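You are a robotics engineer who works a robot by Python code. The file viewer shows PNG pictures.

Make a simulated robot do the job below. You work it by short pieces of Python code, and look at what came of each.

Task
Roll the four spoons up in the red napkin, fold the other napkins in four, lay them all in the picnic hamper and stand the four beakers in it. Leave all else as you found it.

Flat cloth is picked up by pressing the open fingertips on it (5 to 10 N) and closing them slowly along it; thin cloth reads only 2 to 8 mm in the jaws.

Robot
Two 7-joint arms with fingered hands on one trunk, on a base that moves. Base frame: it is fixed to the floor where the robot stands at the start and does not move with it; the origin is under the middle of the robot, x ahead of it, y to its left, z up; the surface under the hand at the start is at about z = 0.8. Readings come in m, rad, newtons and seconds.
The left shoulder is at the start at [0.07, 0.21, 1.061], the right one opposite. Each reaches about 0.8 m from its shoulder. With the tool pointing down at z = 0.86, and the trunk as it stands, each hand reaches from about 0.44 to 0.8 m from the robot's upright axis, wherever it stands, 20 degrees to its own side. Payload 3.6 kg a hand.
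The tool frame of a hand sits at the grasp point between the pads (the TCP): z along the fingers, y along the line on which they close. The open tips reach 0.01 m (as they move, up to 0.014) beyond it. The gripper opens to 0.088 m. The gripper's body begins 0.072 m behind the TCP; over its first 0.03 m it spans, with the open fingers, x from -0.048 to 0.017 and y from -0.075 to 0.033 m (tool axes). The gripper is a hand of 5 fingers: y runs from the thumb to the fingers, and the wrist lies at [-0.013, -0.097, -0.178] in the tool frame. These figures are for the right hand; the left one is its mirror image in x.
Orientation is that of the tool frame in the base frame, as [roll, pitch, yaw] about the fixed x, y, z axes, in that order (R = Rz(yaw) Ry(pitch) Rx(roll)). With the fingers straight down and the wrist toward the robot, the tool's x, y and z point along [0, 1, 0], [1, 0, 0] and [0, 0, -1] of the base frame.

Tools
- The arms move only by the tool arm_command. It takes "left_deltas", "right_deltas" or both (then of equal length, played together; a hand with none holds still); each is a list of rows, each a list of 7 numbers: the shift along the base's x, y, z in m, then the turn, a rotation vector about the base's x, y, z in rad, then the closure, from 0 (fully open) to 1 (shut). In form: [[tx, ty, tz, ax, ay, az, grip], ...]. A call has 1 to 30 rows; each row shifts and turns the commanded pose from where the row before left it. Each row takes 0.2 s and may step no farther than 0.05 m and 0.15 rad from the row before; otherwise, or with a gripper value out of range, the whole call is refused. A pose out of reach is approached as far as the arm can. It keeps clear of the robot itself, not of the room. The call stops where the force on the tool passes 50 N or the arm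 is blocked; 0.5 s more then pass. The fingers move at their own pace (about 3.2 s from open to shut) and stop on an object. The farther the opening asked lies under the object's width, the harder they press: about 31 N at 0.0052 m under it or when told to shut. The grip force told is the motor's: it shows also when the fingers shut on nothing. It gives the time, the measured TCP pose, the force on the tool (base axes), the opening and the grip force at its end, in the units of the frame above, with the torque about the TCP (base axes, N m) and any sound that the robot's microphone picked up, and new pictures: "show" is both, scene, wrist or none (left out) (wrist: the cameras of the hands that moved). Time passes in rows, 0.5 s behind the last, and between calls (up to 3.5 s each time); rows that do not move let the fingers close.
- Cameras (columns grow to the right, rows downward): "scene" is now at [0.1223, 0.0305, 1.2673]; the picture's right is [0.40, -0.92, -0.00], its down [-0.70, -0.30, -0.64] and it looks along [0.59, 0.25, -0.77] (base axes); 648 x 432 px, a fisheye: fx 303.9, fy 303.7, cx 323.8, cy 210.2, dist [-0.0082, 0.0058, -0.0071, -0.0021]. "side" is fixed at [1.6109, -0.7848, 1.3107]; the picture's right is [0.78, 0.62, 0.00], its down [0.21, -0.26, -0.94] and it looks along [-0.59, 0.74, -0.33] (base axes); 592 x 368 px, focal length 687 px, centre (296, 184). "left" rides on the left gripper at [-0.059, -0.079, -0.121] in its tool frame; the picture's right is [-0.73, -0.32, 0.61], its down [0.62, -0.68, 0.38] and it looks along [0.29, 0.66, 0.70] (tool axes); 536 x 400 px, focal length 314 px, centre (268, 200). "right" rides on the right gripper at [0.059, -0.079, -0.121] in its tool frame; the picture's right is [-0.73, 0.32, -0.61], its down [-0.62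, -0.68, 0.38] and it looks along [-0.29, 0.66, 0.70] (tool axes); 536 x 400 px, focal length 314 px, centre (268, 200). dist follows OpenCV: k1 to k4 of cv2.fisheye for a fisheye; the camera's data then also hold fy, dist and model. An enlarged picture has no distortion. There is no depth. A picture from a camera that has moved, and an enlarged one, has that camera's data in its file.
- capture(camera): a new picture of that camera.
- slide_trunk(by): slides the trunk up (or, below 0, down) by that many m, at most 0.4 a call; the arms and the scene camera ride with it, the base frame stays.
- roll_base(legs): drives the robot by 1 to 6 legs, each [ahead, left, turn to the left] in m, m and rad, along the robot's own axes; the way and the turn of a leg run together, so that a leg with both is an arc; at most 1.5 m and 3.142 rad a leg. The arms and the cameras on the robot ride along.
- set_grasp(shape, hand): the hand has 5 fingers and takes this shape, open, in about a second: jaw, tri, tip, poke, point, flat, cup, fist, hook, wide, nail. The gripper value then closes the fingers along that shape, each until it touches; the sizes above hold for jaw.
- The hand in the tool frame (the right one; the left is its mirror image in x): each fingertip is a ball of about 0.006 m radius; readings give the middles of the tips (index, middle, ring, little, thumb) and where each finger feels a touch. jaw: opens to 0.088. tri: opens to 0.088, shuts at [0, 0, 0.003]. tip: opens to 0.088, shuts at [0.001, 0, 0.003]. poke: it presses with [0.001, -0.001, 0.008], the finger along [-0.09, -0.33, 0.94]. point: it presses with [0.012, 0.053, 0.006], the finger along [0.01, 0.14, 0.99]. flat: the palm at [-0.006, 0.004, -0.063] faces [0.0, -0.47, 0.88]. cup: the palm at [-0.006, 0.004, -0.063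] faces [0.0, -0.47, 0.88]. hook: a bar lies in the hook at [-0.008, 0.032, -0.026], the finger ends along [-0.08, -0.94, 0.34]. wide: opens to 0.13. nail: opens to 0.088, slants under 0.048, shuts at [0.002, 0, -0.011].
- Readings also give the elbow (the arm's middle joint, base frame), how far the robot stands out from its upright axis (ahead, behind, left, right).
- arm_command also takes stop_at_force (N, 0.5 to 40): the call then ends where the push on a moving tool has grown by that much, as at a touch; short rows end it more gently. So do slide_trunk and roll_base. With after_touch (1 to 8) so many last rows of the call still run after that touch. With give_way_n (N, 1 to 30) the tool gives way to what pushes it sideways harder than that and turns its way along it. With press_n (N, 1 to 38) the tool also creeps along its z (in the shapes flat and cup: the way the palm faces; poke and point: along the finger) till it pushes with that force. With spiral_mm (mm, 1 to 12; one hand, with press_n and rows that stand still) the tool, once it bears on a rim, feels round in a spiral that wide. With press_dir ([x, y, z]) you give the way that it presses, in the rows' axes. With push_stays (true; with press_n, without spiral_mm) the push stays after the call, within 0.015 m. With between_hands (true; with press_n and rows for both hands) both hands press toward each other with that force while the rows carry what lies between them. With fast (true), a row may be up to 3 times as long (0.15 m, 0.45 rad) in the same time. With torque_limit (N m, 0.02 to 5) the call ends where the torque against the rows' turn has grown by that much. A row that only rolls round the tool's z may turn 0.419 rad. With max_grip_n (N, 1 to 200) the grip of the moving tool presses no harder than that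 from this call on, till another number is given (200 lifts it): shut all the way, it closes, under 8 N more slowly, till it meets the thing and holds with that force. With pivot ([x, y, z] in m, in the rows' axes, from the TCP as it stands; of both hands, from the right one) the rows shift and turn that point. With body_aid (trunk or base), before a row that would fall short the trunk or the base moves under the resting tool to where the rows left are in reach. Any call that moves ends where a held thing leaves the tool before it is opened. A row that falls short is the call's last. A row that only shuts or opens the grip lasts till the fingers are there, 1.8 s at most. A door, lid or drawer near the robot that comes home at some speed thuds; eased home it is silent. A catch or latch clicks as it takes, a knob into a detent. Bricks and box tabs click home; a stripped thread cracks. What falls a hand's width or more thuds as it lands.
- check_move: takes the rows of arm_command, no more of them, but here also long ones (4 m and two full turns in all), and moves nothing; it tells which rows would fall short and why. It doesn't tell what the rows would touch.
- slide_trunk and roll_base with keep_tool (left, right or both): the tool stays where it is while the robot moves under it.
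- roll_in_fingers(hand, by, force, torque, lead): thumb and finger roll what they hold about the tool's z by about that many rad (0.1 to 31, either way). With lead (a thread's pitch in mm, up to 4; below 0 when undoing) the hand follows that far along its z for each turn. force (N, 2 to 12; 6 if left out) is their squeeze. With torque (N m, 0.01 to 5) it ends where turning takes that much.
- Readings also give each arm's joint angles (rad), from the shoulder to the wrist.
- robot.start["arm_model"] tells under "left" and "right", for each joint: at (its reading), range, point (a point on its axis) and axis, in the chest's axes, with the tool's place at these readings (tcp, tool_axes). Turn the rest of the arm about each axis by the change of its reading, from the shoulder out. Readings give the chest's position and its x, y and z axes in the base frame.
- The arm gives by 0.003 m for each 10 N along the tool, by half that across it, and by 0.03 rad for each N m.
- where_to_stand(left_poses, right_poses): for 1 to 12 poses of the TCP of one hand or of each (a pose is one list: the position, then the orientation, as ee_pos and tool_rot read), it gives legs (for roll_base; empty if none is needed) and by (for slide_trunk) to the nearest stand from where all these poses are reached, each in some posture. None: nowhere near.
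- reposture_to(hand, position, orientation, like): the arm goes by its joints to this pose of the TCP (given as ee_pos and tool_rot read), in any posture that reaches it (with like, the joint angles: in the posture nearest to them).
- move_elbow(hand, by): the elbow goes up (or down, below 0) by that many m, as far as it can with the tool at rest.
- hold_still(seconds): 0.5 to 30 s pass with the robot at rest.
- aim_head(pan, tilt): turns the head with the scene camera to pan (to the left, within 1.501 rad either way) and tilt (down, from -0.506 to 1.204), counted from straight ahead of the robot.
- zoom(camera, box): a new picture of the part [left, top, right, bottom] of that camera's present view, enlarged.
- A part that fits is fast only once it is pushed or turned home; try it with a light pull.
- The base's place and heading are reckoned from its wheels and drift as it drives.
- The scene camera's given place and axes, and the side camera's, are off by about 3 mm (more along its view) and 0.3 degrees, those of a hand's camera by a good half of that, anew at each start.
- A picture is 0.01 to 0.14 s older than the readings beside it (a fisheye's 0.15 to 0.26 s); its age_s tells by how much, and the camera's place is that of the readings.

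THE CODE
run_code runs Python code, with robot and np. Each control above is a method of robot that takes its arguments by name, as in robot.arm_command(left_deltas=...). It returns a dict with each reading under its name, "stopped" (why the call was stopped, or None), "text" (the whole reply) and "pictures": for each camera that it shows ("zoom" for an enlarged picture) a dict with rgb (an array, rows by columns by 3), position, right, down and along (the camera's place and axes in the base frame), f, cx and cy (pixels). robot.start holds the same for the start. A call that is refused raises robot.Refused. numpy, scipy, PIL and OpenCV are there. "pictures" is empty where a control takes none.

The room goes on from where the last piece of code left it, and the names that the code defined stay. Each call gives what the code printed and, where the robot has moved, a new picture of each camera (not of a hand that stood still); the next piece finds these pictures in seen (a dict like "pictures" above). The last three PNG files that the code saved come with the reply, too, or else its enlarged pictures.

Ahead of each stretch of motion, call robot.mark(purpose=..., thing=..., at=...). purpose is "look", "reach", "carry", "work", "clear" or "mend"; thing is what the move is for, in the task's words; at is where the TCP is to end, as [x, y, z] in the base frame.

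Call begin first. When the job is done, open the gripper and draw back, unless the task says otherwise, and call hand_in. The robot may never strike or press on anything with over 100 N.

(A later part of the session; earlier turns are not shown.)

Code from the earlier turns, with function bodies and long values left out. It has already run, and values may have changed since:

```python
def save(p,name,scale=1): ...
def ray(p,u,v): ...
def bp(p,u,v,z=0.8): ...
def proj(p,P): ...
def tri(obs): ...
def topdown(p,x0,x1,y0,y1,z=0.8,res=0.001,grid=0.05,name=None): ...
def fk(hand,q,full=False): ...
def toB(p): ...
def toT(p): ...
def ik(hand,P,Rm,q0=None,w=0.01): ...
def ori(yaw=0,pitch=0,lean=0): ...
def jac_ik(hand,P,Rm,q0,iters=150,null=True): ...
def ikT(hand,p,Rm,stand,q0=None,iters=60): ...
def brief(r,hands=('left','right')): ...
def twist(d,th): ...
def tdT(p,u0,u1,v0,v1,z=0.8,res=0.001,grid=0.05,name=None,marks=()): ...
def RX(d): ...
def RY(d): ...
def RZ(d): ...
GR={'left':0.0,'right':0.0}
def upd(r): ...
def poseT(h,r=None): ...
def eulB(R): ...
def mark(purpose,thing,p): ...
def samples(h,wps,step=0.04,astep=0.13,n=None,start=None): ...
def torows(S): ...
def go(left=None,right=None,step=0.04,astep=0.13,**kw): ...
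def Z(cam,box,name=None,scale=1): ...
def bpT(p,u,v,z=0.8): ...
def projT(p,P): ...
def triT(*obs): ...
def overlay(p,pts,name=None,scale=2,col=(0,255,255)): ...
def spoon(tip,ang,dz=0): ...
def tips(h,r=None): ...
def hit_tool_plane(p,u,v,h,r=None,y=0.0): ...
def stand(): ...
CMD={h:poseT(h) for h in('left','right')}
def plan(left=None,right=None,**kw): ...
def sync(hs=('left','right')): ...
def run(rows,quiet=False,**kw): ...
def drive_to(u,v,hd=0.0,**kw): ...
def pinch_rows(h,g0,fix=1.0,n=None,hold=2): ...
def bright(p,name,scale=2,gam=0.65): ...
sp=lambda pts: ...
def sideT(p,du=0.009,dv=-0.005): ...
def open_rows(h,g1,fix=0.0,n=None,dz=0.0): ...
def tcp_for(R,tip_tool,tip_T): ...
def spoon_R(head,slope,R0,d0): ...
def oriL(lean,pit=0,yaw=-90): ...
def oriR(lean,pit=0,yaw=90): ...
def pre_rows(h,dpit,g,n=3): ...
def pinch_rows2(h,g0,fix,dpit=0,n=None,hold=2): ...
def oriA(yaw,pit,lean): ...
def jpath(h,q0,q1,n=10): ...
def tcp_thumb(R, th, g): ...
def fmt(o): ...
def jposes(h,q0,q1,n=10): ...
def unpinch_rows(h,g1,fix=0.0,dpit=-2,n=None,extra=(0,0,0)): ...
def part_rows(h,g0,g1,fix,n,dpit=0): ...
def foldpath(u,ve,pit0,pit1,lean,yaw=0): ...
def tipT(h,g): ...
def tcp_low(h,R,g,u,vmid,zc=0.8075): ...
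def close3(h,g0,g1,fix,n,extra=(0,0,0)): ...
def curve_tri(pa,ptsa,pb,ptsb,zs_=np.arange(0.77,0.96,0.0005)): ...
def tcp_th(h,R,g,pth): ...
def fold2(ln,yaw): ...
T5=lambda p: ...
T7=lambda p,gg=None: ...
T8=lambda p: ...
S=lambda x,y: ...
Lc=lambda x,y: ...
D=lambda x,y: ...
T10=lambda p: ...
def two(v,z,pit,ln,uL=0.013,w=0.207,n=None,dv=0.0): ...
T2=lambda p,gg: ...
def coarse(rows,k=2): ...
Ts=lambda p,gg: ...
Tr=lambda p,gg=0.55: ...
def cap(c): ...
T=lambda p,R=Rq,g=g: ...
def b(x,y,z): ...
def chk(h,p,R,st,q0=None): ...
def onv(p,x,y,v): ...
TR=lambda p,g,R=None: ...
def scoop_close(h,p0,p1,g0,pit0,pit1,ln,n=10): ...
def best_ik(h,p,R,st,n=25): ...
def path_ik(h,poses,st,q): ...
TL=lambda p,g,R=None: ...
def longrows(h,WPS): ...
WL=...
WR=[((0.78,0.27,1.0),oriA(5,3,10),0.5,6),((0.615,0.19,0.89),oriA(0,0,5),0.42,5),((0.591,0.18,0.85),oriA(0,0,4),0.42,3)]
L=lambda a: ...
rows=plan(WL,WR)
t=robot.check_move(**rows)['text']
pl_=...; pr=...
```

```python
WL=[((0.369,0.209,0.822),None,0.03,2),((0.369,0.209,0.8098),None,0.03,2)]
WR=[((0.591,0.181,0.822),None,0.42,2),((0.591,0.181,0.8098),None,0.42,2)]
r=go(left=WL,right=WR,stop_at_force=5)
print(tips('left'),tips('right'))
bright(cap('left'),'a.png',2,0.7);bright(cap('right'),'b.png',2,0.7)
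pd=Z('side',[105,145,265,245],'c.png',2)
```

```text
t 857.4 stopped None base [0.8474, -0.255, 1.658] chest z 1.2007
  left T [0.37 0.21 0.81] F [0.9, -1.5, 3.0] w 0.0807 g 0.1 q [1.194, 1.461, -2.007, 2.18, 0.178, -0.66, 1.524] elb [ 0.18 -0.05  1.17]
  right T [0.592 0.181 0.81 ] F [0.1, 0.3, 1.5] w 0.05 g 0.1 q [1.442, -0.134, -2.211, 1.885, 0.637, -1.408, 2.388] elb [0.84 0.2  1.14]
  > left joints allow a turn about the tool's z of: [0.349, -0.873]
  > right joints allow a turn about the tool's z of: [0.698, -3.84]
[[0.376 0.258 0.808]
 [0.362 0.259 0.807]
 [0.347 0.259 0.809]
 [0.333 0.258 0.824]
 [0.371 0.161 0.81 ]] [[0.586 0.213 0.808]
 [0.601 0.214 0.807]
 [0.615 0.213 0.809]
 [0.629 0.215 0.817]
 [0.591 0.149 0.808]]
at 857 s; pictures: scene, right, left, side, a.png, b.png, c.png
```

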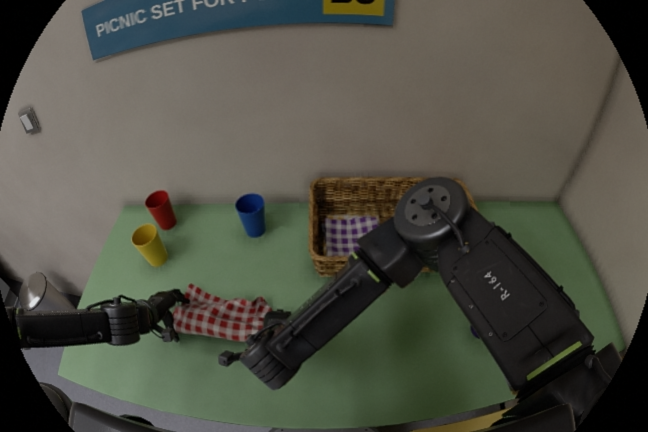

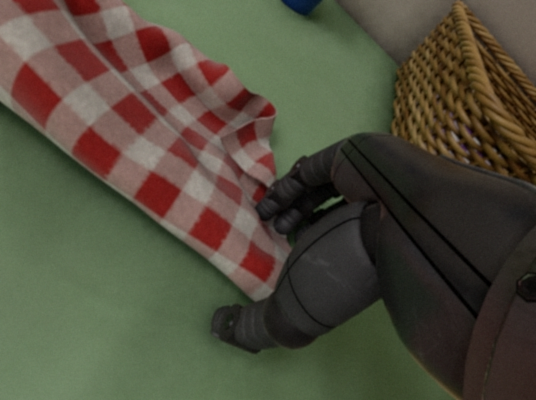

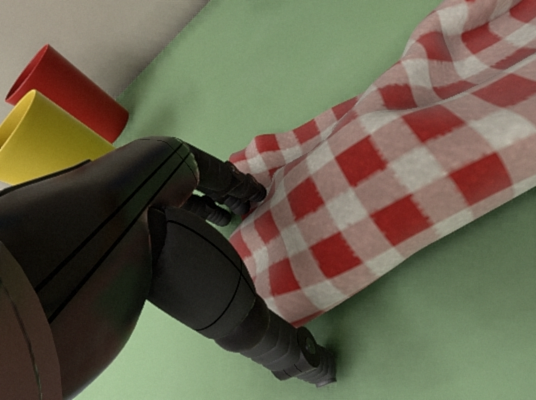

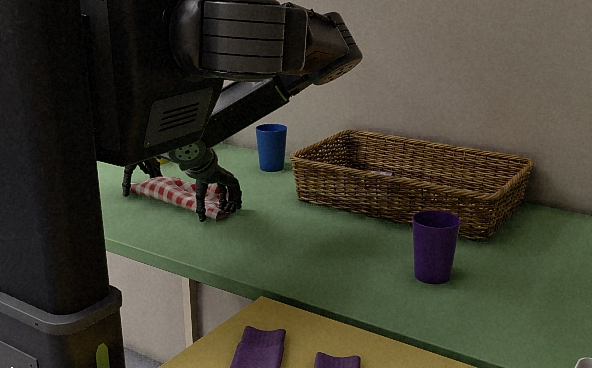

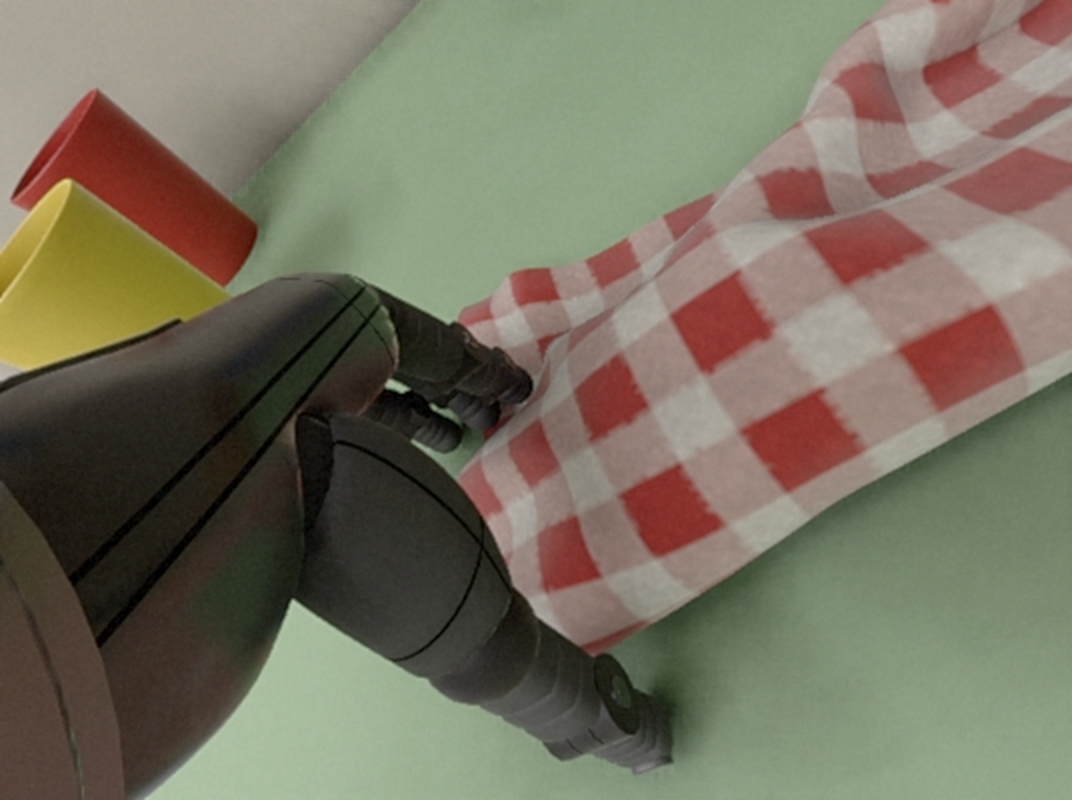

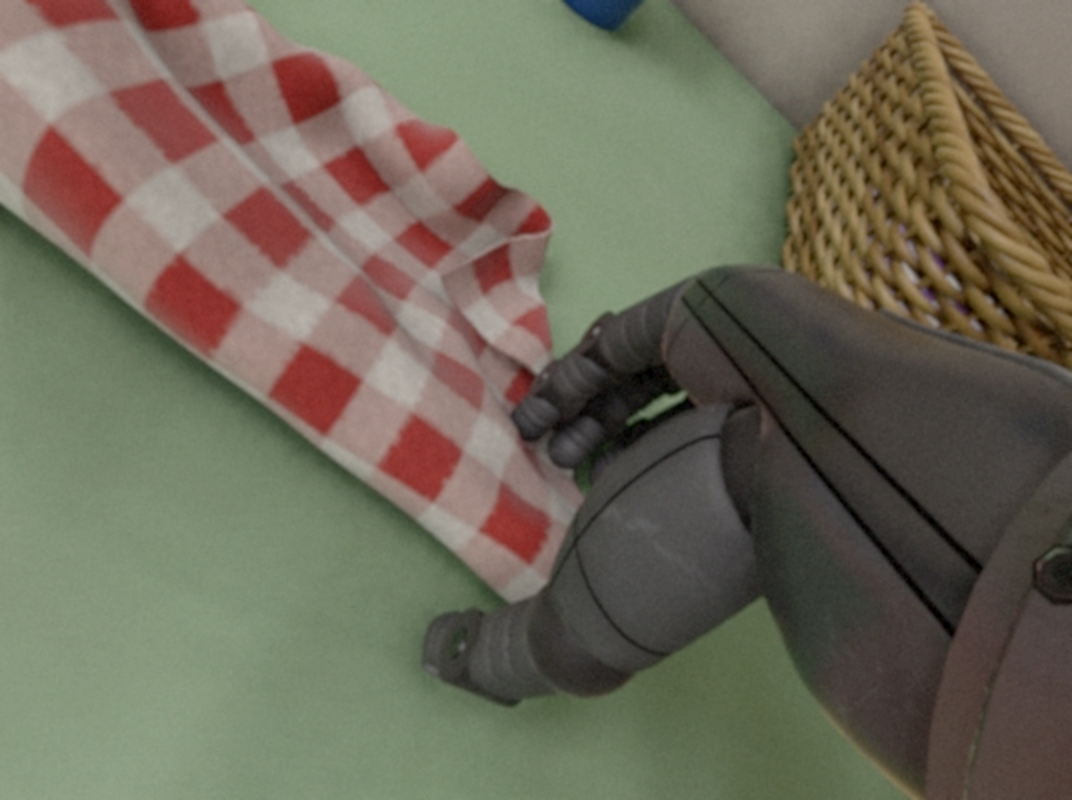

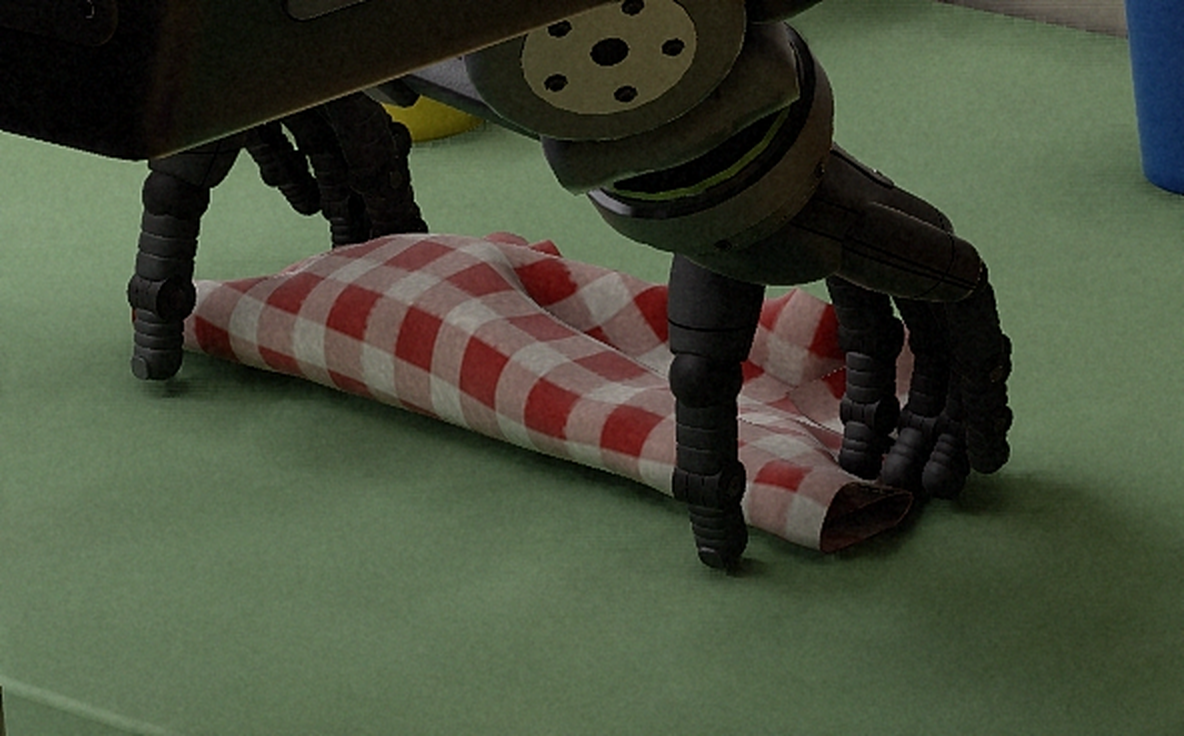

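```python
WL=[((0.369,0.211,0.8092),oriA(0,1.6,-4),0.2,3),((0.369,0.212,0.8095),oriA(0,1.6,-4),1.0,13),(None,None,1,2)]
WR=[((0.591,0.186,0.8098),None,0.55,5),((0.591,0.186,0.8098),None,1.0,11),(None,None,1,2)]
mark('reach','red napkin roll',(0.591,0.186,0.81))
r=go(left=WL,right=WR,max_grip_n=18)
print(tips('left'),tips('right'))
bright(cap('left'),'a.png',2,0.7);bright(cap('right'),'b.png',2,0.7)
pd=Z('side',[105,145,265,245],'c.png',2)
```

```text
t 866.8 stopped None base [0.8474, -0.255, 1.658] chest z 1.201
  left T [0.37  0.213 0.81 ] F [0.9, -1.1, 3.5] w 0.0073 g 17.8 q [1.176, 1.457, -2.002, 2.176, 0.11, -0.654, 1.574] elb [ 0.18 -0.05  1.17]
  right T [0.592 0.186 0.81 ] F [-0.2, 0.0, 0.5] w 0.0049 g 18.2 q [1.428, -0.115, -2.196, 1.874, 0.628, -1.405, 2.36] elb [0.84 0.2  1.14]
  > left joints allow a turn about the tool's z of: [0.349, -0.873]
  > right joints allow a turn about the tool's z of: [0.698, -3.84]
[[0.376 0.224 0.807]
 [0.361 0.222 0.807]
 [0.348 0.218 0.809]
 [0.334 0.221 0.817]
 [0.371 0.211 0.81 ]] [[0.589 0.196 0.807]
 [0.601 0.195 0.806]
 [0.615 0.191 0.809]
 [0.629 0.191 0.818]
 [0.591 0.185 0.81 ]]
at 867 s; pictures: scene, right, left, side, a.png, b.png, c.png
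```

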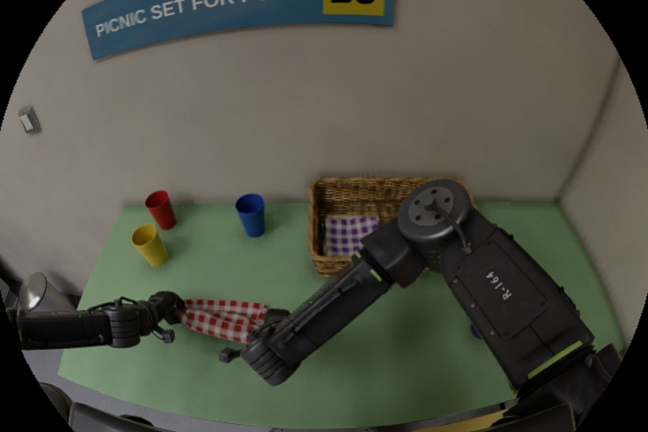

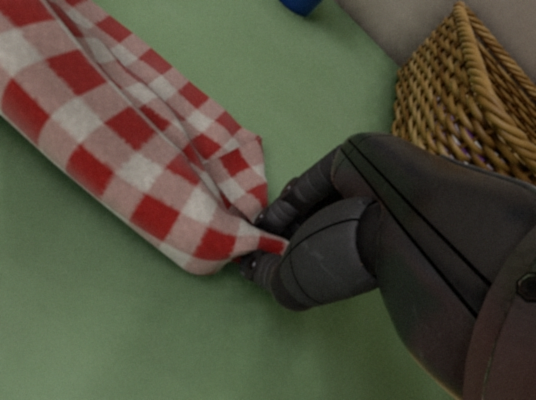

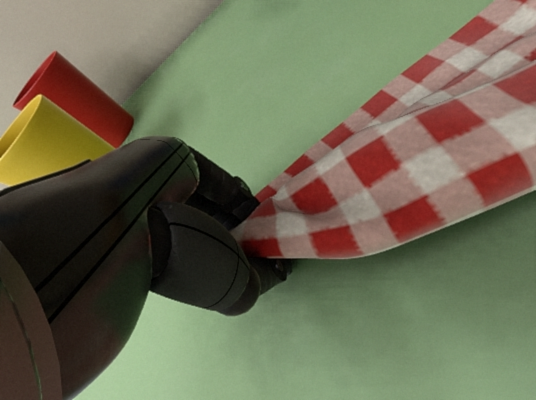

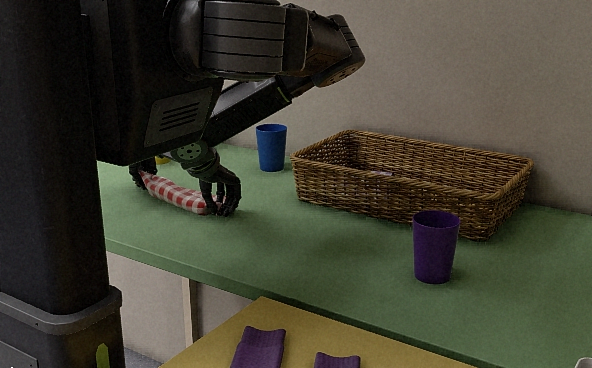

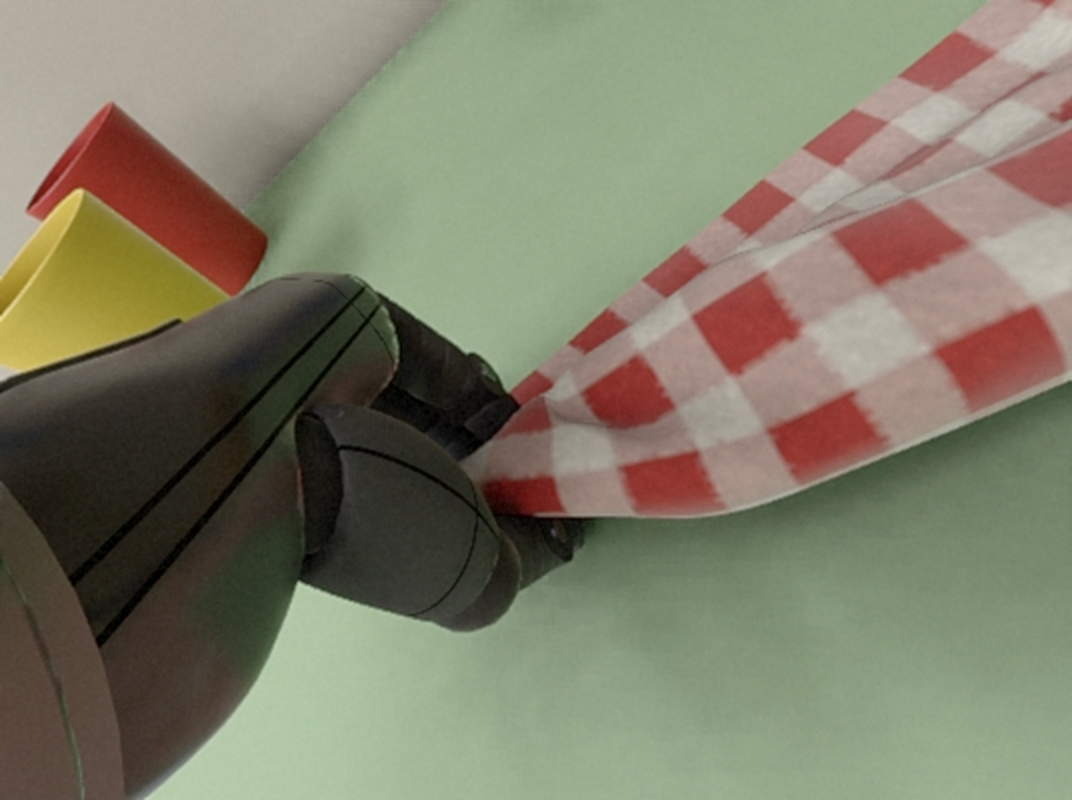

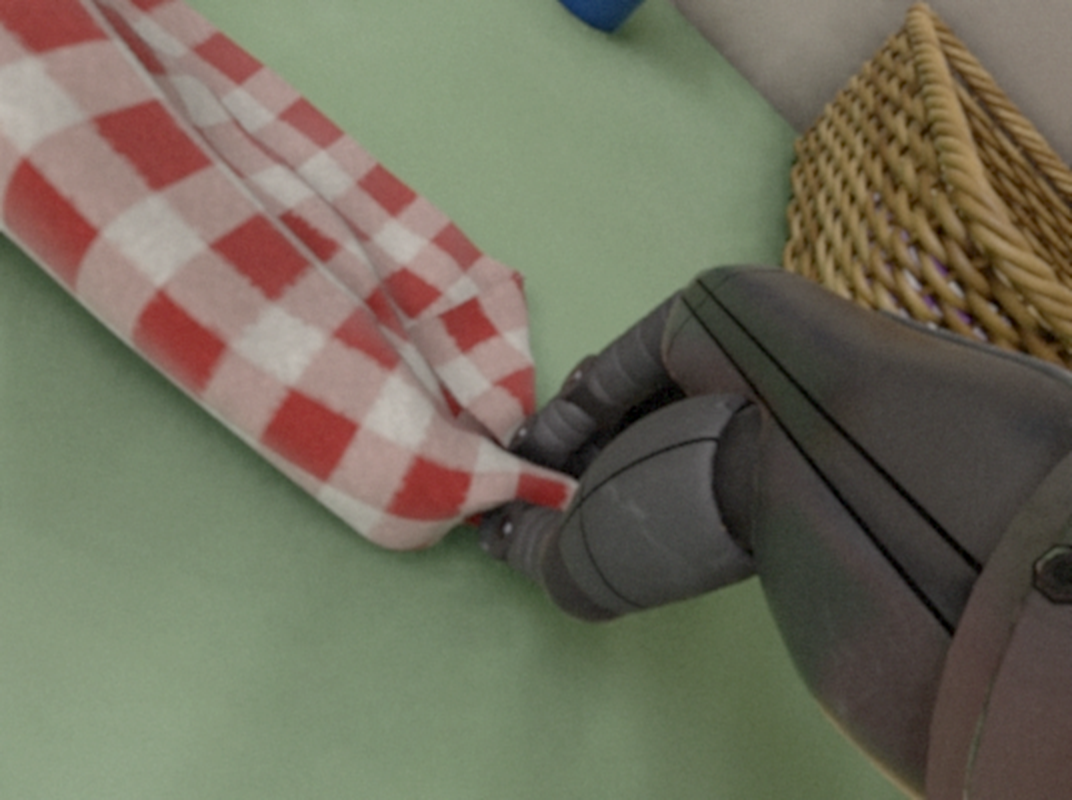

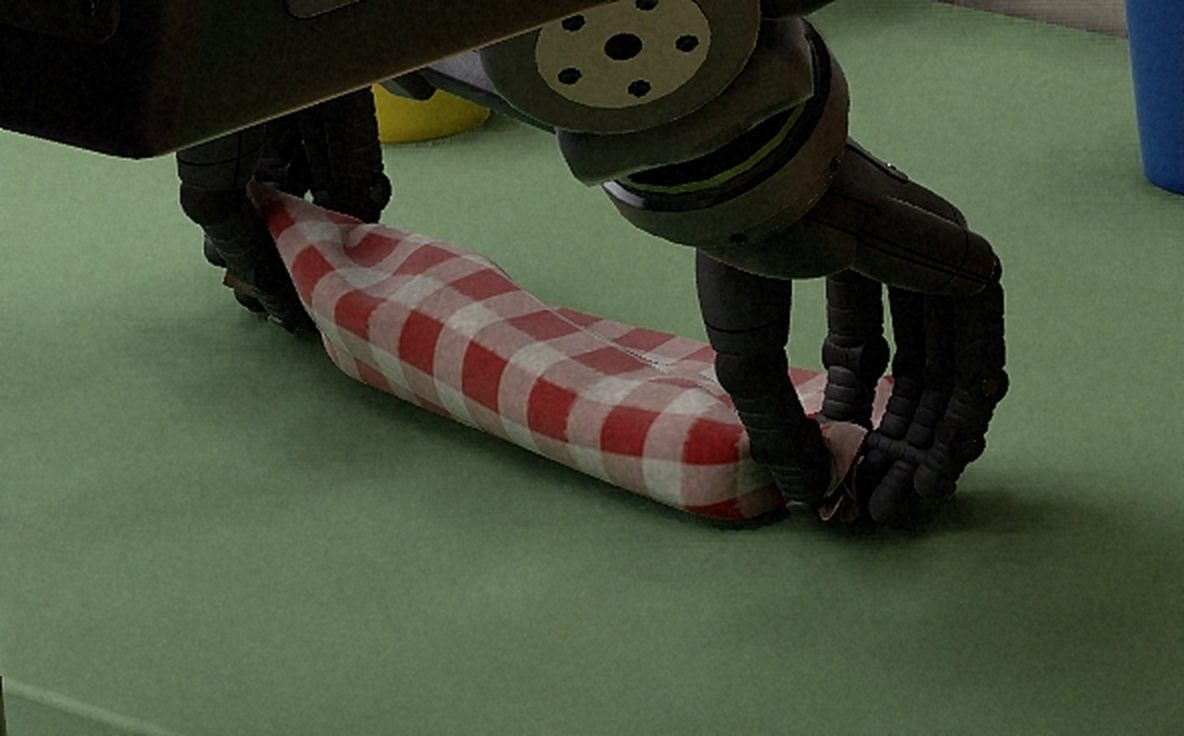

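```python
fL=np.array(r['left_contact_force']);fR=np.array(r['right_contact_force'])
WL=[((0.371,0.212,0.825),None,1,3),((0.373,0.212,0.852),oriA(0,1,-5),1,3),(None,None,1,2)]
WR=[((0.590,0.188,0.825),None,1,3),((0.590,0.192,0.852),oriA(0,0,5),1,3),(None,None,1,2)]
rows=plan(WL,WR);t=robot.check_move(**rows)['text'];print(t[:100])
if t.startswith('every'):
    mark('carry','red napkin roll',(0.59,0.192,0.852))
    r=go(left=WL,right=WR)
    bright(cap('left'),'a.png',2,0.7);bright(cap('right'),'b.png',2,0.7)
    pd=Z('side',[105,135,265,235],'c.png',2)
```

```text
every row is in reach
left fingertips at the last pose, as now bent (base frame): [[0.502, 0.106, 0.
t 868.6 stopped None base [0.8474, -0.255, 1.658] chest z 1.1996
  left T [0.374 0.213 0.851] F [1.1, -0.9, -1.3] w 0.0065 g 18.6 q [1.255, 1.548, -1.95, 2.278, 0.333, -0.682, 1.384] elb [ 0.18 -0.07  1.18]
  right T [0.591 0.192 0.852] F [-0.3, 0.0, -2.2] w 0.0046 g 17.8 q [1.541, -0.093, -2.131, 1.957, 0.721, -1.415, 2.347] elb [0.85 0.2  1.18]
  > left joints allow a turn about the tool's z of: [0.349, -0.873]
  > right joints allow a turn about the tool's z of: [0.873, -3.84]
at 869 s; pictures: scene, right, left, side, a.png, b.png, c.png
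```

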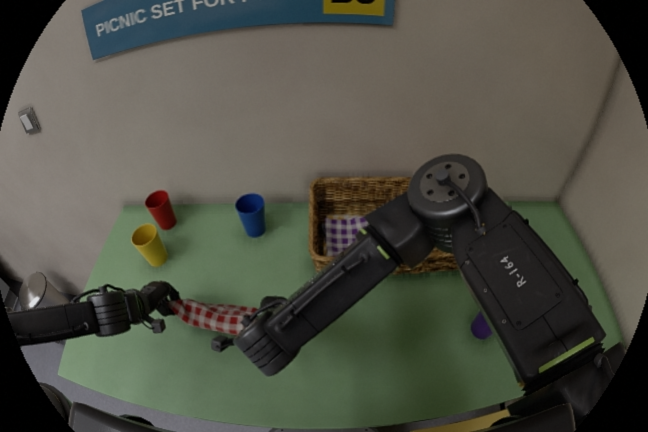

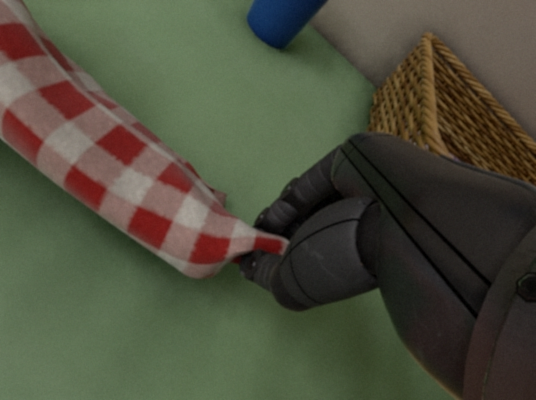

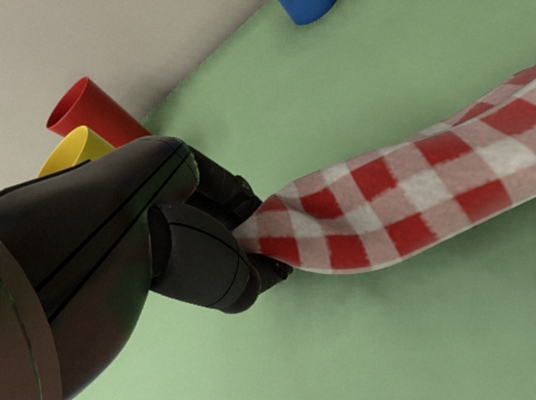

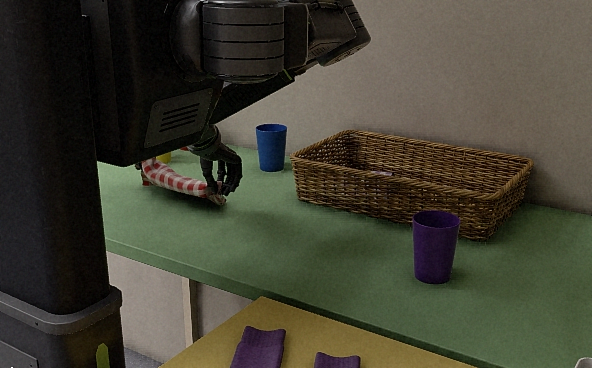

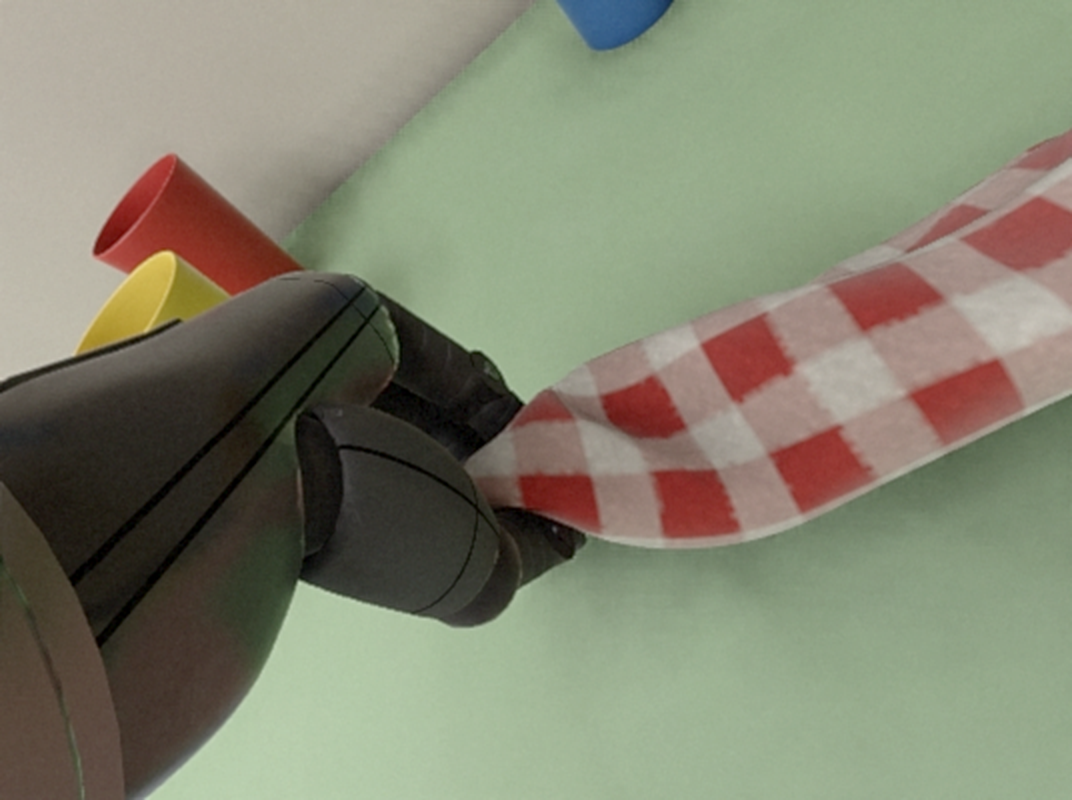

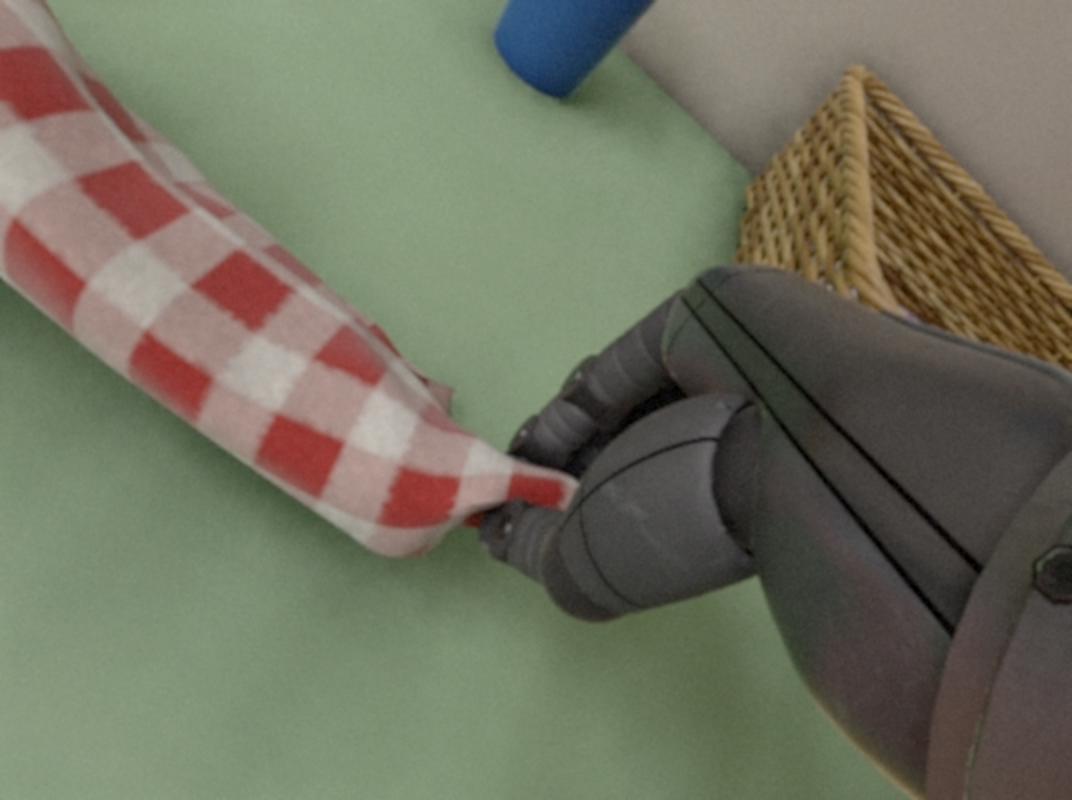

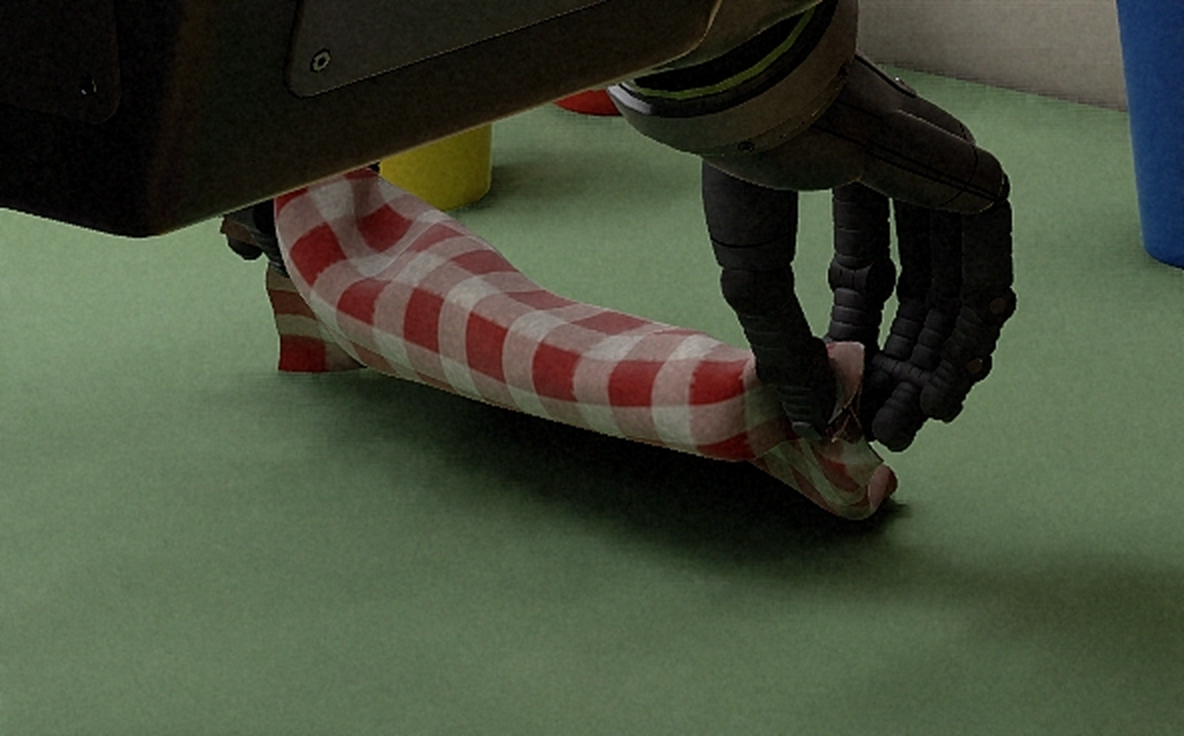

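```python
import inspect
print(stand(), CMD, GR)
print(poseT('left')[0], poseT('right')[0])
p=Z('scene',[300,170,500,290],'a.png',1); p=Z('side',[280,110,540,250],'b.png',1); p=Z('side',[60,110,330,260],'c.png',1)
```

```text
(np.float64(0.6896314216686392), np.float64(-0.1674648388387587), np.float64(-0.27480928251308967), np.float64(1.1996)) {'left': (array([0.373, 0.212, 0.852]), array([[-0.996, -0.   ,  0.087],
       [ 0.002,  1.   ,  0.017],
       [-0.087,  0.017, -0.996]])), 'right': (array([0.59 , 0.192, 0.852]), array([[-0.996,  0.   , -0.087],
       [-0.   ,  1.   , -0.   ],
       [ 0.087, -0.   , -0.996]]))} {'left': 1.0, 'right': 1.0}
[0.374 0.213 0.851] [0.591 0.192 0.852]
at 869 s; pictures: a.png, b.png, c.png
```

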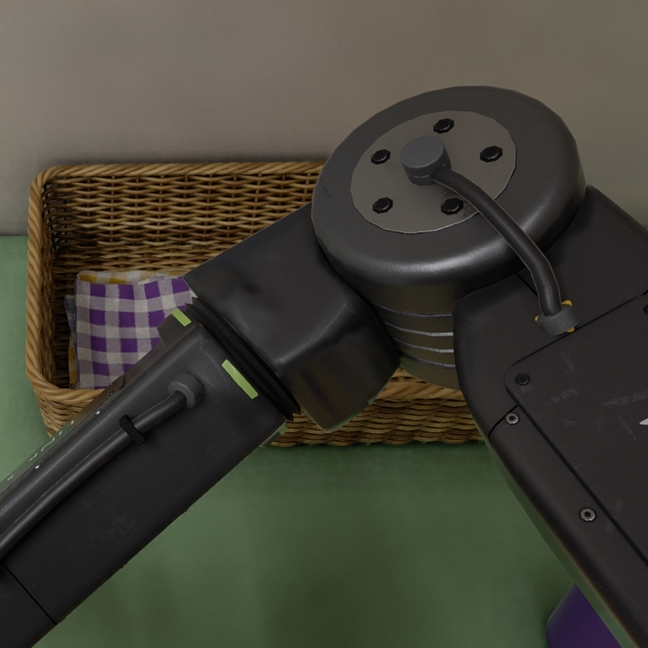

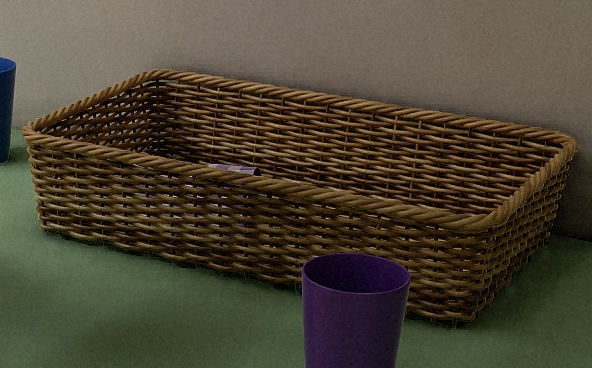

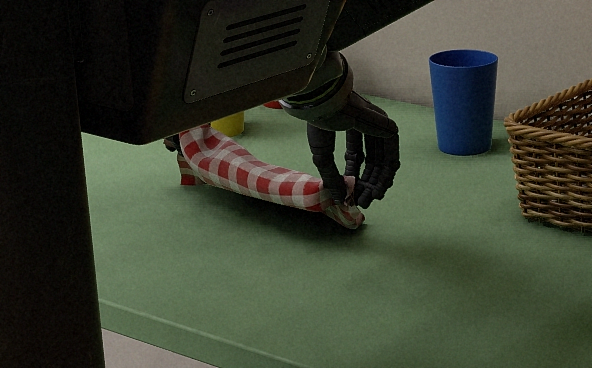

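```python
WL=[((0.45,0.23,0.97),oriA(0,1,-10),1,6),((0.60,0.27,1.01),oriA(0,1,-11),1,6),((0.755,0.36,1.01),oriA(0,1,-12),1,7),((0.755,0.45,0.94),oriA(0,2,-12),1,6)]
WR=[((0.664,0.222,0.97),oriA(0,0,10),1,6),((0.814,0.268,1.01),oriA(0,0,9),1,6),((0.968,0.36,1.01),oriA(0,0,8),1,7),((0.968,0.45,0.94),oriA(0,1,8),1,6)]
rows=plan(WL,WR)
print(len(rows['left_deltas']))
t=robot.check_move(**rows)['text']; print(t)
if t.startswith('every'):
    mark('carry','spoons rolled in the red napkin',(0.968,0.45,0.94))
    r=run(rows)
    Z('scene',[260,110,540,300],'a.png'); Z('side',[260,60,560,250],'b.png')
```

```text
25
every row is in reach
left fingertips at the last pose, as now bent (base frame): [[0.862, 0.378, 0.938], [0.848, 0.375, 0.935], [0.835, 0.369, 0.934], [0.821, 0.369, 0.942], [0.859, 0.365, 0.939]]
right fingertips at the last pose, as now bent (base frame): [[1.065, 0.396, 0.936], [1.077, 0.396, 0.936], [1.092, 0.391, 0.937], [1.106, 0.395, 0.945], [1.069, 0.384, 0.94]]
t 874.9 stopped None base [0.8474, -0.255, 1.658] chest z 1.2009
  left T [0.757 0.45  0.939] F [0.7, -0.5, -0.4] w 0.0065 g 18.5 q [1.56, 0.166, -1.862, 1.34, 0.925, -0.922, 1.569] elb [0.46 0.21 1.19]
  right T [0.971 0.451 0.939] F [-0.2, -0.1, -2.1] w 0.0046 g 18.0 q [1.747, 0.92, -2.11, 1.553, 1.241, -0.585, 0.925] elb [1.13 0.1  1.22]
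  > left joints allow a turn about the tool's z of: [0.698, -1.047]
  > right joints allow a turn about the tool's z of: [1.745, -0.175]
at 875 s; pictures: scene, right, left, side, a.png, b.png
```

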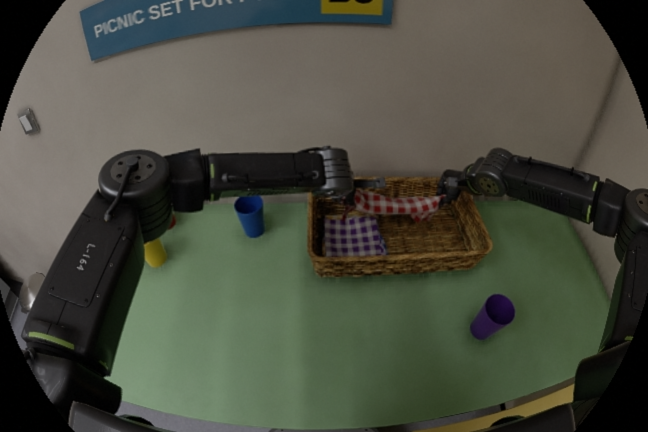

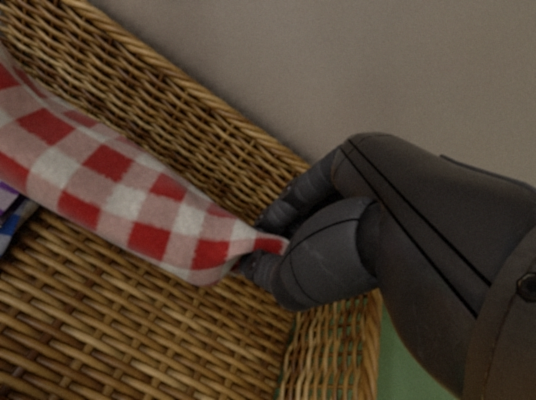

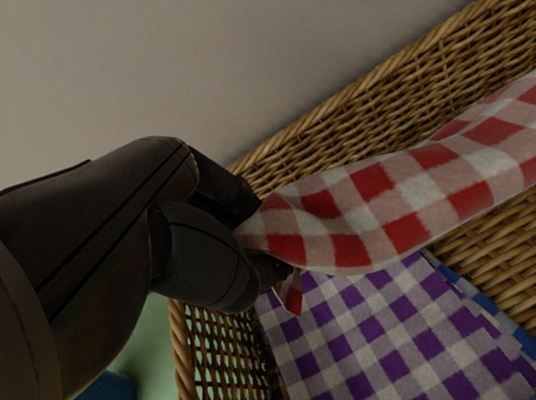

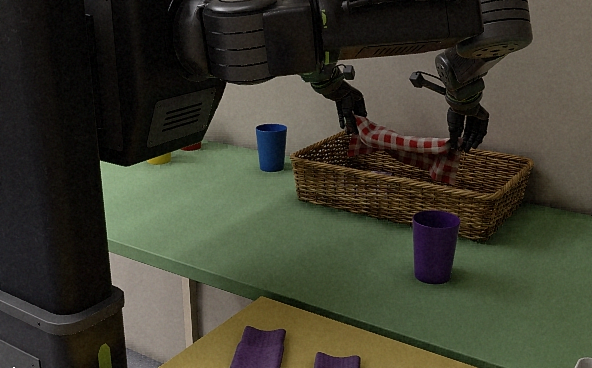

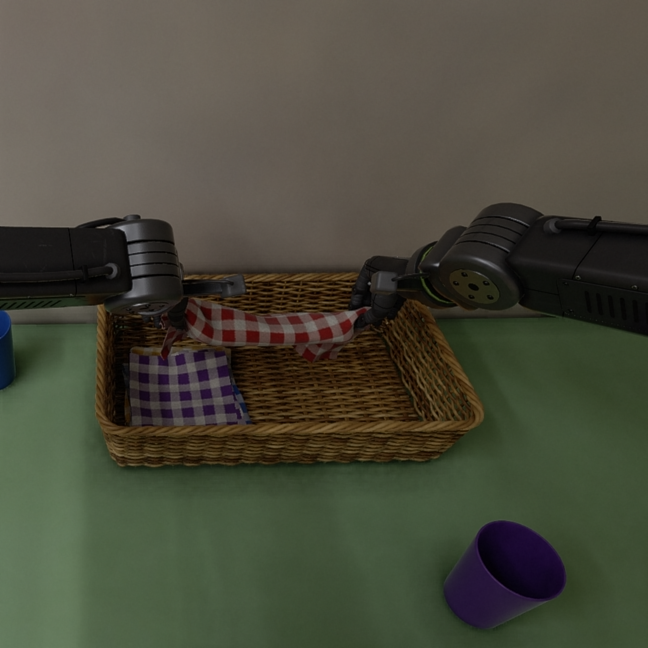

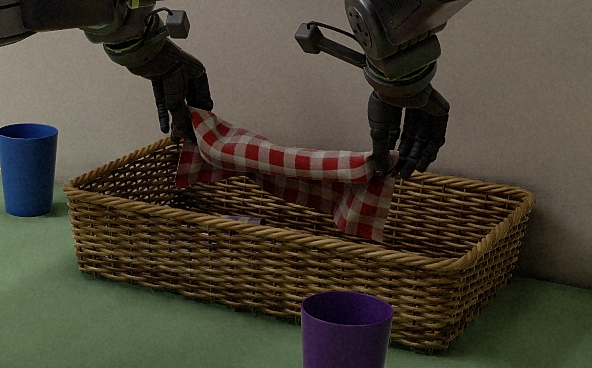

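```python
s=Z('side',[330,100,480,200]); bright(s,'a.png',2,0.7)
c=Z('scene',[315,170,465,270]); bright(c,'b.png',2,0.7)
l=cap('left'); bright(l,'c.png',2,0.7)
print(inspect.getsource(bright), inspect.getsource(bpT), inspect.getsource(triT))
```

```text
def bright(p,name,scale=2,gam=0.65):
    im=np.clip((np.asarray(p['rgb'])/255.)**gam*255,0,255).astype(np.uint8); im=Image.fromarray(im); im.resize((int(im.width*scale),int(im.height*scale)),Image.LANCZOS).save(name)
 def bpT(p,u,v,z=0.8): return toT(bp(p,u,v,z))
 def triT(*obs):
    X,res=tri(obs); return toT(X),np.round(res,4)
at 875 s; pictures: a.png, b.png, c.png
```

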